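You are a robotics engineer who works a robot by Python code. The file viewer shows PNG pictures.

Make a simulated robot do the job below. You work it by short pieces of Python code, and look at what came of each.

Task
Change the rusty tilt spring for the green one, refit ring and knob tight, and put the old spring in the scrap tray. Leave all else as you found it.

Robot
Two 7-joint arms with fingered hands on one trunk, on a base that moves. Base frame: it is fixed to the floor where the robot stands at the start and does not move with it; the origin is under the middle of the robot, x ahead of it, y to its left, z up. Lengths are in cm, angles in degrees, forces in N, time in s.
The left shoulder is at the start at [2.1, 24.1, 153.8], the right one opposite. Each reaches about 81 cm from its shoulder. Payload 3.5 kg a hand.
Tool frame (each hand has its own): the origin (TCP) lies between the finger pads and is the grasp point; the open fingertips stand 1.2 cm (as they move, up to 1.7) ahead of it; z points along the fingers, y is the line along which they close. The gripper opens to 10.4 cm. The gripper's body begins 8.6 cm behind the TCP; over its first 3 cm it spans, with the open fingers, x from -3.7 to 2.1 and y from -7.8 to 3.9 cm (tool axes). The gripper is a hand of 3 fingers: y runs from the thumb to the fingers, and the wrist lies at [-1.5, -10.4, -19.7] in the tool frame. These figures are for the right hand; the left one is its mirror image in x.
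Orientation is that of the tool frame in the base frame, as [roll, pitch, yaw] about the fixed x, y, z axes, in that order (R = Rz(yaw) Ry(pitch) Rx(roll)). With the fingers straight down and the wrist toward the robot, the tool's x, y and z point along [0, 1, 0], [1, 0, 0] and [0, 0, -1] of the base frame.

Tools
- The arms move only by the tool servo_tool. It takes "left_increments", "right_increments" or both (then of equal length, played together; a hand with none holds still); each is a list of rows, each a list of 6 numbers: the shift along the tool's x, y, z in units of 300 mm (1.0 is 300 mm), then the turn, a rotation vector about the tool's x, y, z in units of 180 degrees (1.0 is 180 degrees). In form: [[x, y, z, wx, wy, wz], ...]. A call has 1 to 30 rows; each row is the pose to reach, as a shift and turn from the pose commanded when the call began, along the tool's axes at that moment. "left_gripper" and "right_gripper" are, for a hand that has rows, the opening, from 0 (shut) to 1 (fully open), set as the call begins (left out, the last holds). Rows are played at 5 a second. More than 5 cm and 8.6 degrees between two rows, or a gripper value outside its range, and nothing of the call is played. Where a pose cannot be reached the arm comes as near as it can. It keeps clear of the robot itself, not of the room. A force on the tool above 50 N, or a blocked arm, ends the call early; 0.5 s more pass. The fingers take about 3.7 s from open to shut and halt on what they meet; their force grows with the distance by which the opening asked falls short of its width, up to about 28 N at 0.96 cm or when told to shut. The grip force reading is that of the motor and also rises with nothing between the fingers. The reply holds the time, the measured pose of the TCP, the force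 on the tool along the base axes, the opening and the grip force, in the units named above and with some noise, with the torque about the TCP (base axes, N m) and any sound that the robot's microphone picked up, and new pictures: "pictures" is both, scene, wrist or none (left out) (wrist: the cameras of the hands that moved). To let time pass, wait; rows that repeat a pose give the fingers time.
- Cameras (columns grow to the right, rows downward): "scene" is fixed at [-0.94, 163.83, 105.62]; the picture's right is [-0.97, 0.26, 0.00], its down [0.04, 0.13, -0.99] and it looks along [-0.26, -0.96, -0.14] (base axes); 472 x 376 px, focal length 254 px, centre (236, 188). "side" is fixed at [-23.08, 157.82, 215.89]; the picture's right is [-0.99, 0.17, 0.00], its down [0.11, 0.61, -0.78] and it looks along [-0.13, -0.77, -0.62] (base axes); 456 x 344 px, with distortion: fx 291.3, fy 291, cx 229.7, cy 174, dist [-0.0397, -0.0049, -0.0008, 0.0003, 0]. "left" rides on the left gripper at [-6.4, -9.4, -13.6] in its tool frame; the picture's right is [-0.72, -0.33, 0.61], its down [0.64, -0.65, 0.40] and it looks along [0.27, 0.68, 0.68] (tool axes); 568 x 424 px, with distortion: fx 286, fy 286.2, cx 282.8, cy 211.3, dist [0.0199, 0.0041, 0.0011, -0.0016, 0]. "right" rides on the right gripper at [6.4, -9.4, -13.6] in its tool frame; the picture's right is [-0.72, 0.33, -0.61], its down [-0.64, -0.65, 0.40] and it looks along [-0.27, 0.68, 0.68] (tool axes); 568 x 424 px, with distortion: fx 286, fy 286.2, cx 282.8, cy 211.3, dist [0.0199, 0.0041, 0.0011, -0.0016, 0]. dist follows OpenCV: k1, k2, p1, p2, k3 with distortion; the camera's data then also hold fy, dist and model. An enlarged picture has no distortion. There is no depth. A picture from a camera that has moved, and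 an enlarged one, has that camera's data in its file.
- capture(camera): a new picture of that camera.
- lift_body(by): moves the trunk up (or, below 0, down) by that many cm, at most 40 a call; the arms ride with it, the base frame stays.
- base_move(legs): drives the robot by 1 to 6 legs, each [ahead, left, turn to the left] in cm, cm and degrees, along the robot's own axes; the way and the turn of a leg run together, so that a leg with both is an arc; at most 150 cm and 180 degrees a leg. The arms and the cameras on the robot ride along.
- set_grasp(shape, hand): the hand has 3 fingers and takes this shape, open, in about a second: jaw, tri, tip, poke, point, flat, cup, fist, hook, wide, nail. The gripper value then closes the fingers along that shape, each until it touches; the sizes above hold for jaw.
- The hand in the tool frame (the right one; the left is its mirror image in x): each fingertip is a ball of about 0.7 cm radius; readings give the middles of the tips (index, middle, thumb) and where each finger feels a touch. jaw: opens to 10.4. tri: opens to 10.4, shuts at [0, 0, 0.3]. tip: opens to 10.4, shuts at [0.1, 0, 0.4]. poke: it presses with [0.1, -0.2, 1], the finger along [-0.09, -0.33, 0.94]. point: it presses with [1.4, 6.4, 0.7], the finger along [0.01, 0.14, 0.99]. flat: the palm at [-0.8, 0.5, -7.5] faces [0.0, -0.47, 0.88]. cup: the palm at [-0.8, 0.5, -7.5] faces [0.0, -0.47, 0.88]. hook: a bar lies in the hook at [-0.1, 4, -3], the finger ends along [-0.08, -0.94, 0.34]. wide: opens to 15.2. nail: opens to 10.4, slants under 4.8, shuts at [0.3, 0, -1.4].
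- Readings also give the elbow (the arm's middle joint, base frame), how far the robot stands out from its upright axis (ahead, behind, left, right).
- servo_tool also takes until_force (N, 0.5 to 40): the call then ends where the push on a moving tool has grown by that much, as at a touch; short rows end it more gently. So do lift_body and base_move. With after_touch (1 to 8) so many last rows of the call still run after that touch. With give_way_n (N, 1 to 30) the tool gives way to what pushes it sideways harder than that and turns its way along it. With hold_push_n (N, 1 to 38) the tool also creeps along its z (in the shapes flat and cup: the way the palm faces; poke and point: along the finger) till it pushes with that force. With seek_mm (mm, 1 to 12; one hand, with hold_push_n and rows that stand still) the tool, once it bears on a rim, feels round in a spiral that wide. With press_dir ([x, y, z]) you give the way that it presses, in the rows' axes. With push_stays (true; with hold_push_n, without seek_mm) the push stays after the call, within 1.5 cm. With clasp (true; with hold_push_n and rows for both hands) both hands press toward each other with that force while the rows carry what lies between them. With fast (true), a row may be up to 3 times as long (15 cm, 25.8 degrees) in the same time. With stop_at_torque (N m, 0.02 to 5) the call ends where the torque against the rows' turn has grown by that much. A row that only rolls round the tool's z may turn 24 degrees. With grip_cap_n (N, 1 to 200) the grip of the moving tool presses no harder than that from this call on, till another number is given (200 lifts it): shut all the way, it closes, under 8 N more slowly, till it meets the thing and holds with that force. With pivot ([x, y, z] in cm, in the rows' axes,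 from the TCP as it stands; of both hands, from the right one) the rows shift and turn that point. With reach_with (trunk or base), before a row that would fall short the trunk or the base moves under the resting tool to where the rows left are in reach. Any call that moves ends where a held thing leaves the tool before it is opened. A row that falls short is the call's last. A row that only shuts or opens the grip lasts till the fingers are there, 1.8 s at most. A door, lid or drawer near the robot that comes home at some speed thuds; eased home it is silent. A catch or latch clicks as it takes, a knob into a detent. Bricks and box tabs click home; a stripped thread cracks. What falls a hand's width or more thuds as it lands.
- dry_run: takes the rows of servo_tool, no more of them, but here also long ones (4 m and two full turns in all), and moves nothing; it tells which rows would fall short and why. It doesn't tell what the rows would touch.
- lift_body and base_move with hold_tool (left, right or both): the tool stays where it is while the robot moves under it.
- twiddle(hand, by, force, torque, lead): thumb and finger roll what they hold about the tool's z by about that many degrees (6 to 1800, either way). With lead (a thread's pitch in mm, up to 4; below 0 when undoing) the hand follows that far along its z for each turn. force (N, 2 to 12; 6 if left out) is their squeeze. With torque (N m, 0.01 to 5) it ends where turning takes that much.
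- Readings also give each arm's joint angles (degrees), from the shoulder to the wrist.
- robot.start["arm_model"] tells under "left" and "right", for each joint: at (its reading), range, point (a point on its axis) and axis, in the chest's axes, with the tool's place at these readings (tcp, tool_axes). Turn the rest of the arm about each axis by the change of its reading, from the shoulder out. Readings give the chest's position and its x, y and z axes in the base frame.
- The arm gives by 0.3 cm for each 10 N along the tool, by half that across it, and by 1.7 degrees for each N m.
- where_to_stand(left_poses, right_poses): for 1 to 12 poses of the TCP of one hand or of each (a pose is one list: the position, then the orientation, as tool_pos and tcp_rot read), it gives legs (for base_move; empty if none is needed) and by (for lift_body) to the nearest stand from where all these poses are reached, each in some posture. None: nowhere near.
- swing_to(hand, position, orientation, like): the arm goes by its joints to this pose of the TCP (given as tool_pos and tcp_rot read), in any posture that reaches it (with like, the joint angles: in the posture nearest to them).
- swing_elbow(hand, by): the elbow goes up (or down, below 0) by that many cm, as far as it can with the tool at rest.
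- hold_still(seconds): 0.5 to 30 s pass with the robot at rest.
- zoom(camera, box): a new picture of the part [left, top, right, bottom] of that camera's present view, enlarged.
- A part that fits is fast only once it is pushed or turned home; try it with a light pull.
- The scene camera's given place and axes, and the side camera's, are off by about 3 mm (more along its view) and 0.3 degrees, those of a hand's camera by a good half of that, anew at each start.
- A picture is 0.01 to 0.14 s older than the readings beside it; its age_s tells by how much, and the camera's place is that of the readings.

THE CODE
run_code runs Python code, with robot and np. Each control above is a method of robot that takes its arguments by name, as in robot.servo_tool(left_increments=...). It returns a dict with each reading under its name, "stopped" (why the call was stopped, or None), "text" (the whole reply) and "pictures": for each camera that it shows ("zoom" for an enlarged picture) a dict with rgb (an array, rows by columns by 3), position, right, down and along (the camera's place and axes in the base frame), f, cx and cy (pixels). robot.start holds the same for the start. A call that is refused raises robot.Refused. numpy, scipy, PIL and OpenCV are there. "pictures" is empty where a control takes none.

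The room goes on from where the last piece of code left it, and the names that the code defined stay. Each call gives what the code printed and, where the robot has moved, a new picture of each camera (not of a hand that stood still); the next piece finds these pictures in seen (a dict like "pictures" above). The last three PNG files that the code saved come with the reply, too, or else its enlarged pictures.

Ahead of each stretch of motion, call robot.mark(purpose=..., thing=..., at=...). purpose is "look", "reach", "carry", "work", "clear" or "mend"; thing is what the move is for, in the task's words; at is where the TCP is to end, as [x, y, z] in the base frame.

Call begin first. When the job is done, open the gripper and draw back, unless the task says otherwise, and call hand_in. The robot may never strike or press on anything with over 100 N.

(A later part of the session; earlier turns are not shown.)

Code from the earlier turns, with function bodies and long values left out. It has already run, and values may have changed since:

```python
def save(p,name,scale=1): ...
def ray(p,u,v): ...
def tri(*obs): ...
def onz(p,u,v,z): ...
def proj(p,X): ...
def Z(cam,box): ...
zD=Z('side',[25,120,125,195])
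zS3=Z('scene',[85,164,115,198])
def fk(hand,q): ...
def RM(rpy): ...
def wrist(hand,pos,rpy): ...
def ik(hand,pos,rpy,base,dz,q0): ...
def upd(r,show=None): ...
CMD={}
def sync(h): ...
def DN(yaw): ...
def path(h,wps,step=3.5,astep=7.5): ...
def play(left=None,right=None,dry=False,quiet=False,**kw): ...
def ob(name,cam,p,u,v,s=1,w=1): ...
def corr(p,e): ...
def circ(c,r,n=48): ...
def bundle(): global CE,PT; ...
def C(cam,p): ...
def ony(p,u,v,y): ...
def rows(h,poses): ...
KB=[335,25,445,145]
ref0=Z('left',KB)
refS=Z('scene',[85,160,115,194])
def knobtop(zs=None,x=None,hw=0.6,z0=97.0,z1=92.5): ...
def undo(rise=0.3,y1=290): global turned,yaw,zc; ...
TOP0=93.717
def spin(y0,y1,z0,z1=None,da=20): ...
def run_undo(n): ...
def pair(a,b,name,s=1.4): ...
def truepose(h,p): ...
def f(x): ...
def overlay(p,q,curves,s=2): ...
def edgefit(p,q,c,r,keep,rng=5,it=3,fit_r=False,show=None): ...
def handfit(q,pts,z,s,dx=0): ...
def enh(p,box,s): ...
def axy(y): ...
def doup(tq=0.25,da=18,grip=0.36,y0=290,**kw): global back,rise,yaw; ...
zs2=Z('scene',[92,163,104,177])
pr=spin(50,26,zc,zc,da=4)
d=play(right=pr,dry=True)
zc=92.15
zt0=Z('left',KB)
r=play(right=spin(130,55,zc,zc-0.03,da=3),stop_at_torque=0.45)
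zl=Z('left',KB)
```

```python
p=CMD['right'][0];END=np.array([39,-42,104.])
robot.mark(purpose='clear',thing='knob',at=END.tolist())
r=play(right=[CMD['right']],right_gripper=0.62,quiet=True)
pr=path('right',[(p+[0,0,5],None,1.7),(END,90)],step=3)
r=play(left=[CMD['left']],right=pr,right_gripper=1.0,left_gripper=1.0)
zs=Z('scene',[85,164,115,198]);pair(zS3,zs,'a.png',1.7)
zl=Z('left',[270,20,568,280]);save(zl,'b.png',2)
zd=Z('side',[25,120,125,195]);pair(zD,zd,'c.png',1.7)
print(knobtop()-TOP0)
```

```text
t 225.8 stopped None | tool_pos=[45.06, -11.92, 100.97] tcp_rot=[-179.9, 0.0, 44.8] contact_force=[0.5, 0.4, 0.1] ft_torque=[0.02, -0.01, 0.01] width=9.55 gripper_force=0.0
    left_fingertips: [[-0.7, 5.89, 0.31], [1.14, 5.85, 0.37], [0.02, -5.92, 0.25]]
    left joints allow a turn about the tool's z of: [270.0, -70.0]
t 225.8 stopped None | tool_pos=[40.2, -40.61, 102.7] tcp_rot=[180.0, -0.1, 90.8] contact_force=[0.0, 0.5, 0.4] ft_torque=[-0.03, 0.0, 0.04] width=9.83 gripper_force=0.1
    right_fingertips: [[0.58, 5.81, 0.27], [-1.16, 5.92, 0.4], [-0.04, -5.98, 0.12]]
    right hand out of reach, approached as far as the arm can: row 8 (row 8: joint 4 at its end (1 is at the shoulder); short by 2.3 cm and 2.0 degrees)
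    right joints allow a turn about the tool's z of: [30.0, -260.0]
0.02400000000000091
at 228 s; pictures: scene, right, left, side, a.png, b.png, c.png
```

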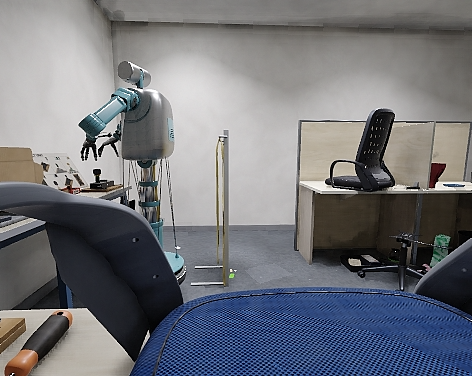

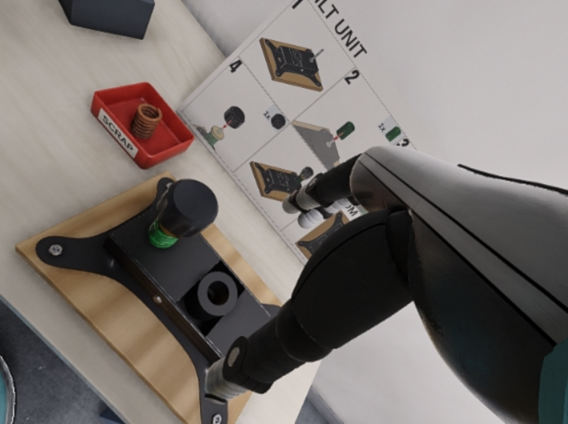

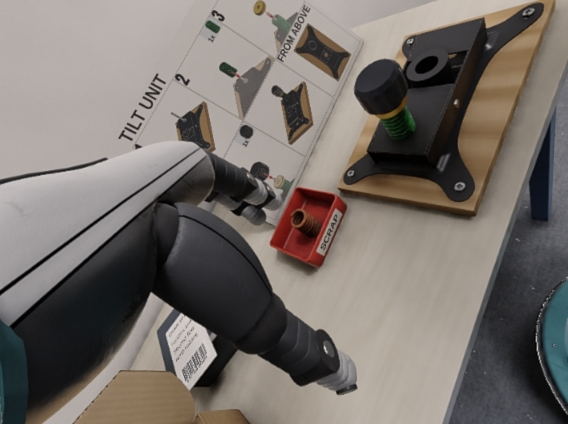

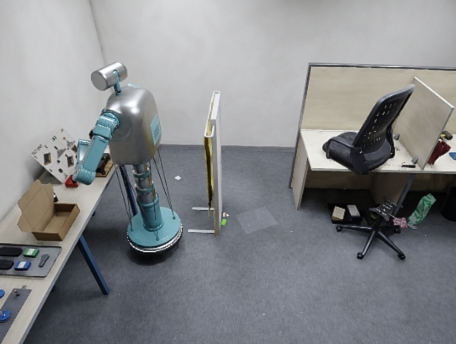

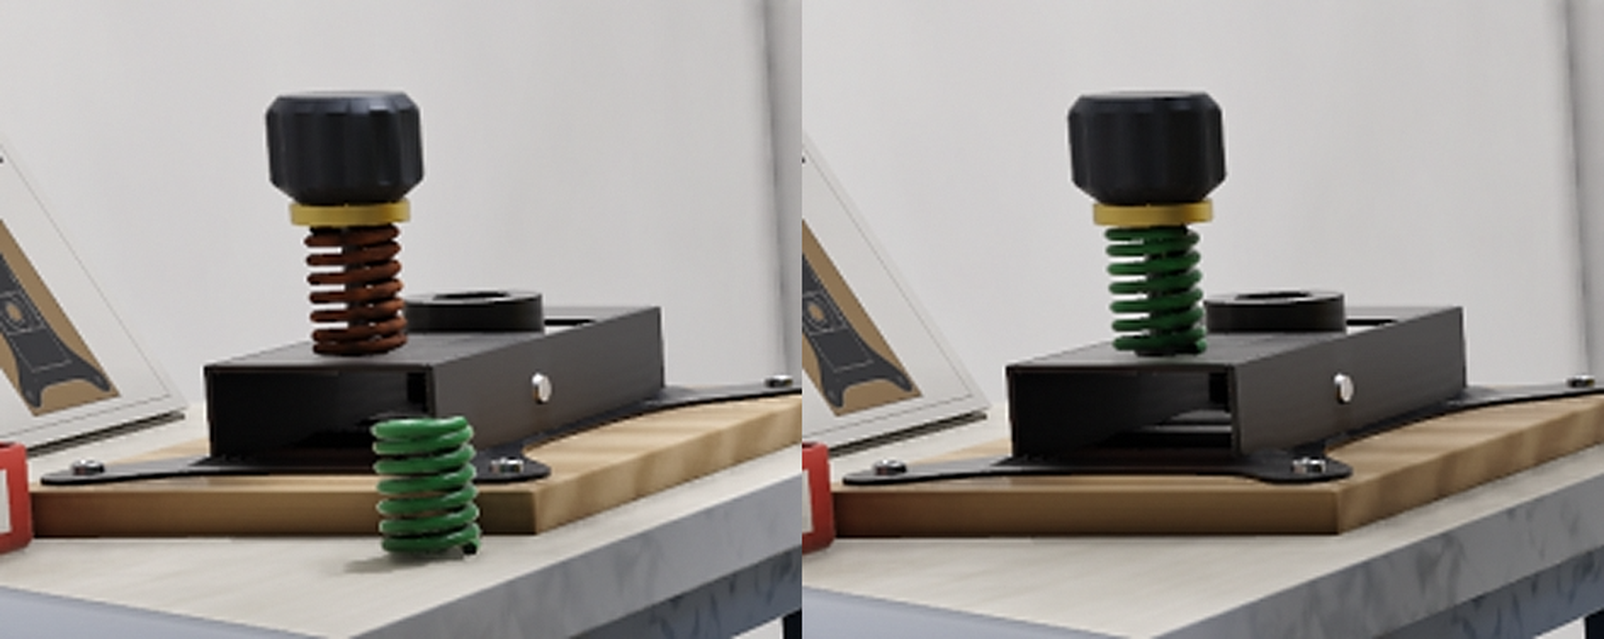

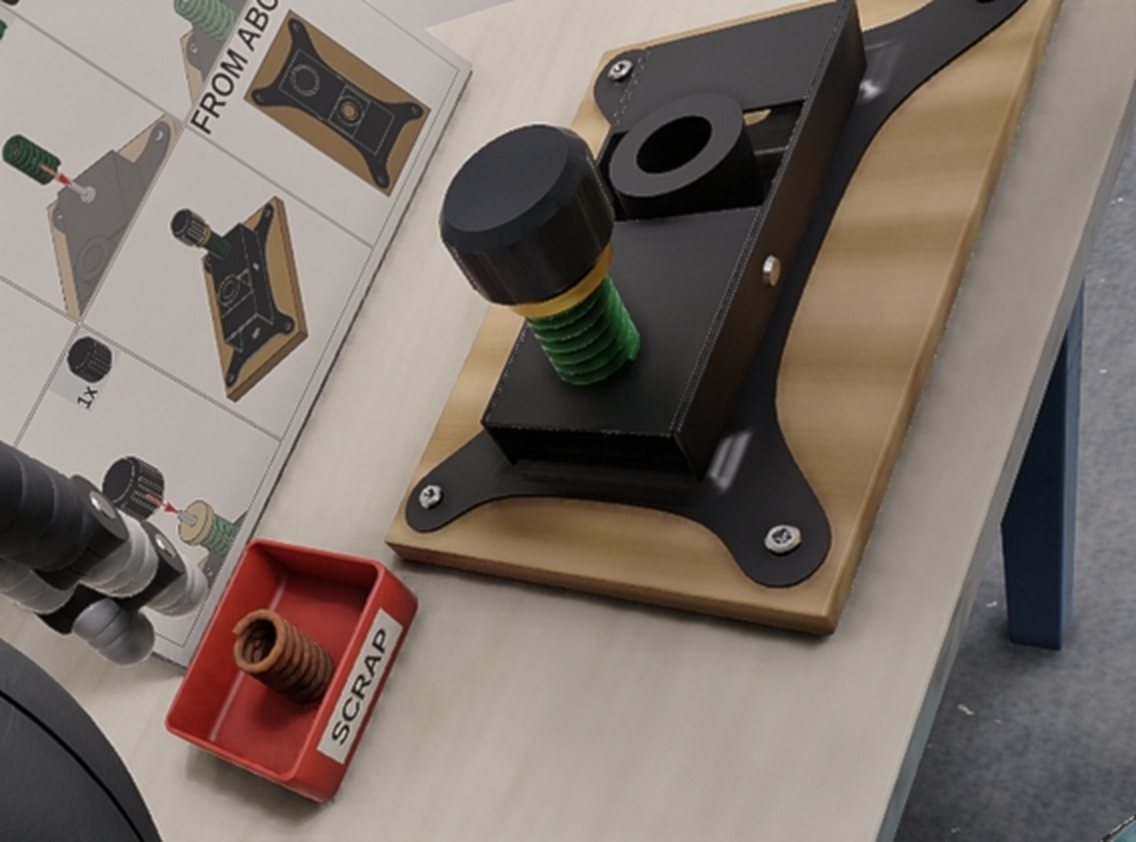

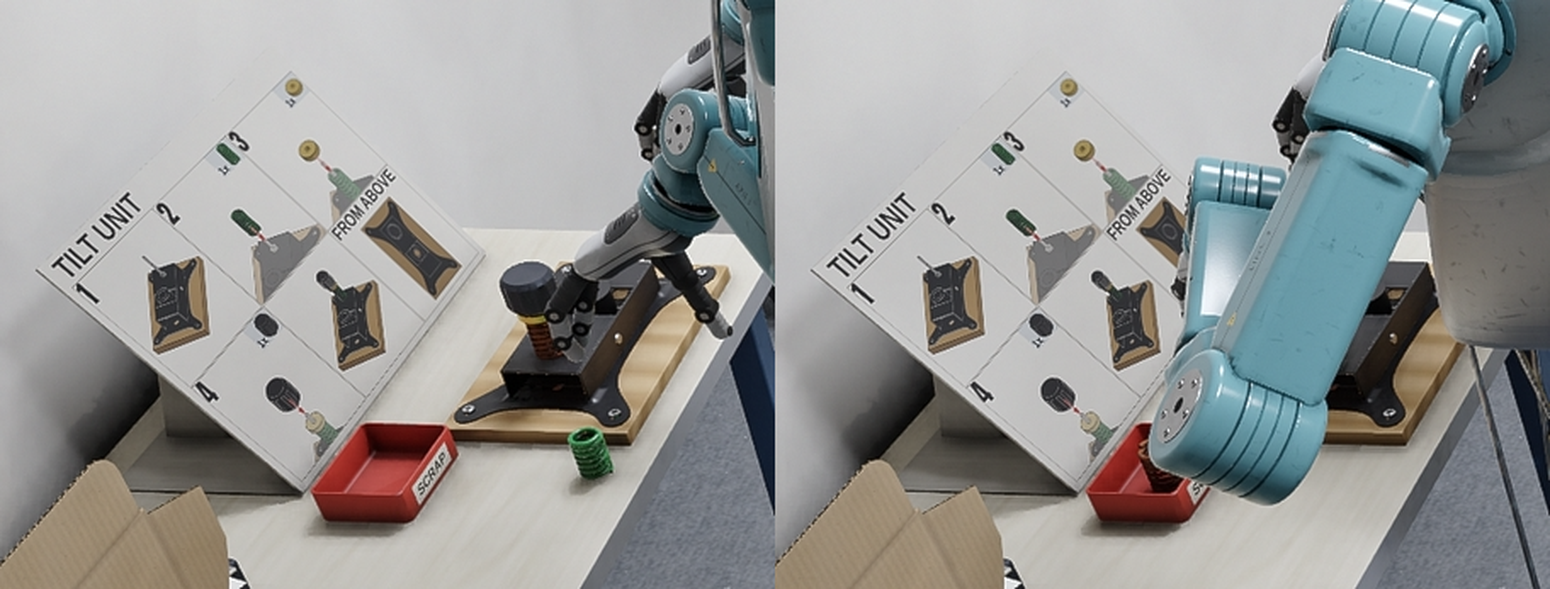

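Request:
hand_in()

```text
Handed in.
```

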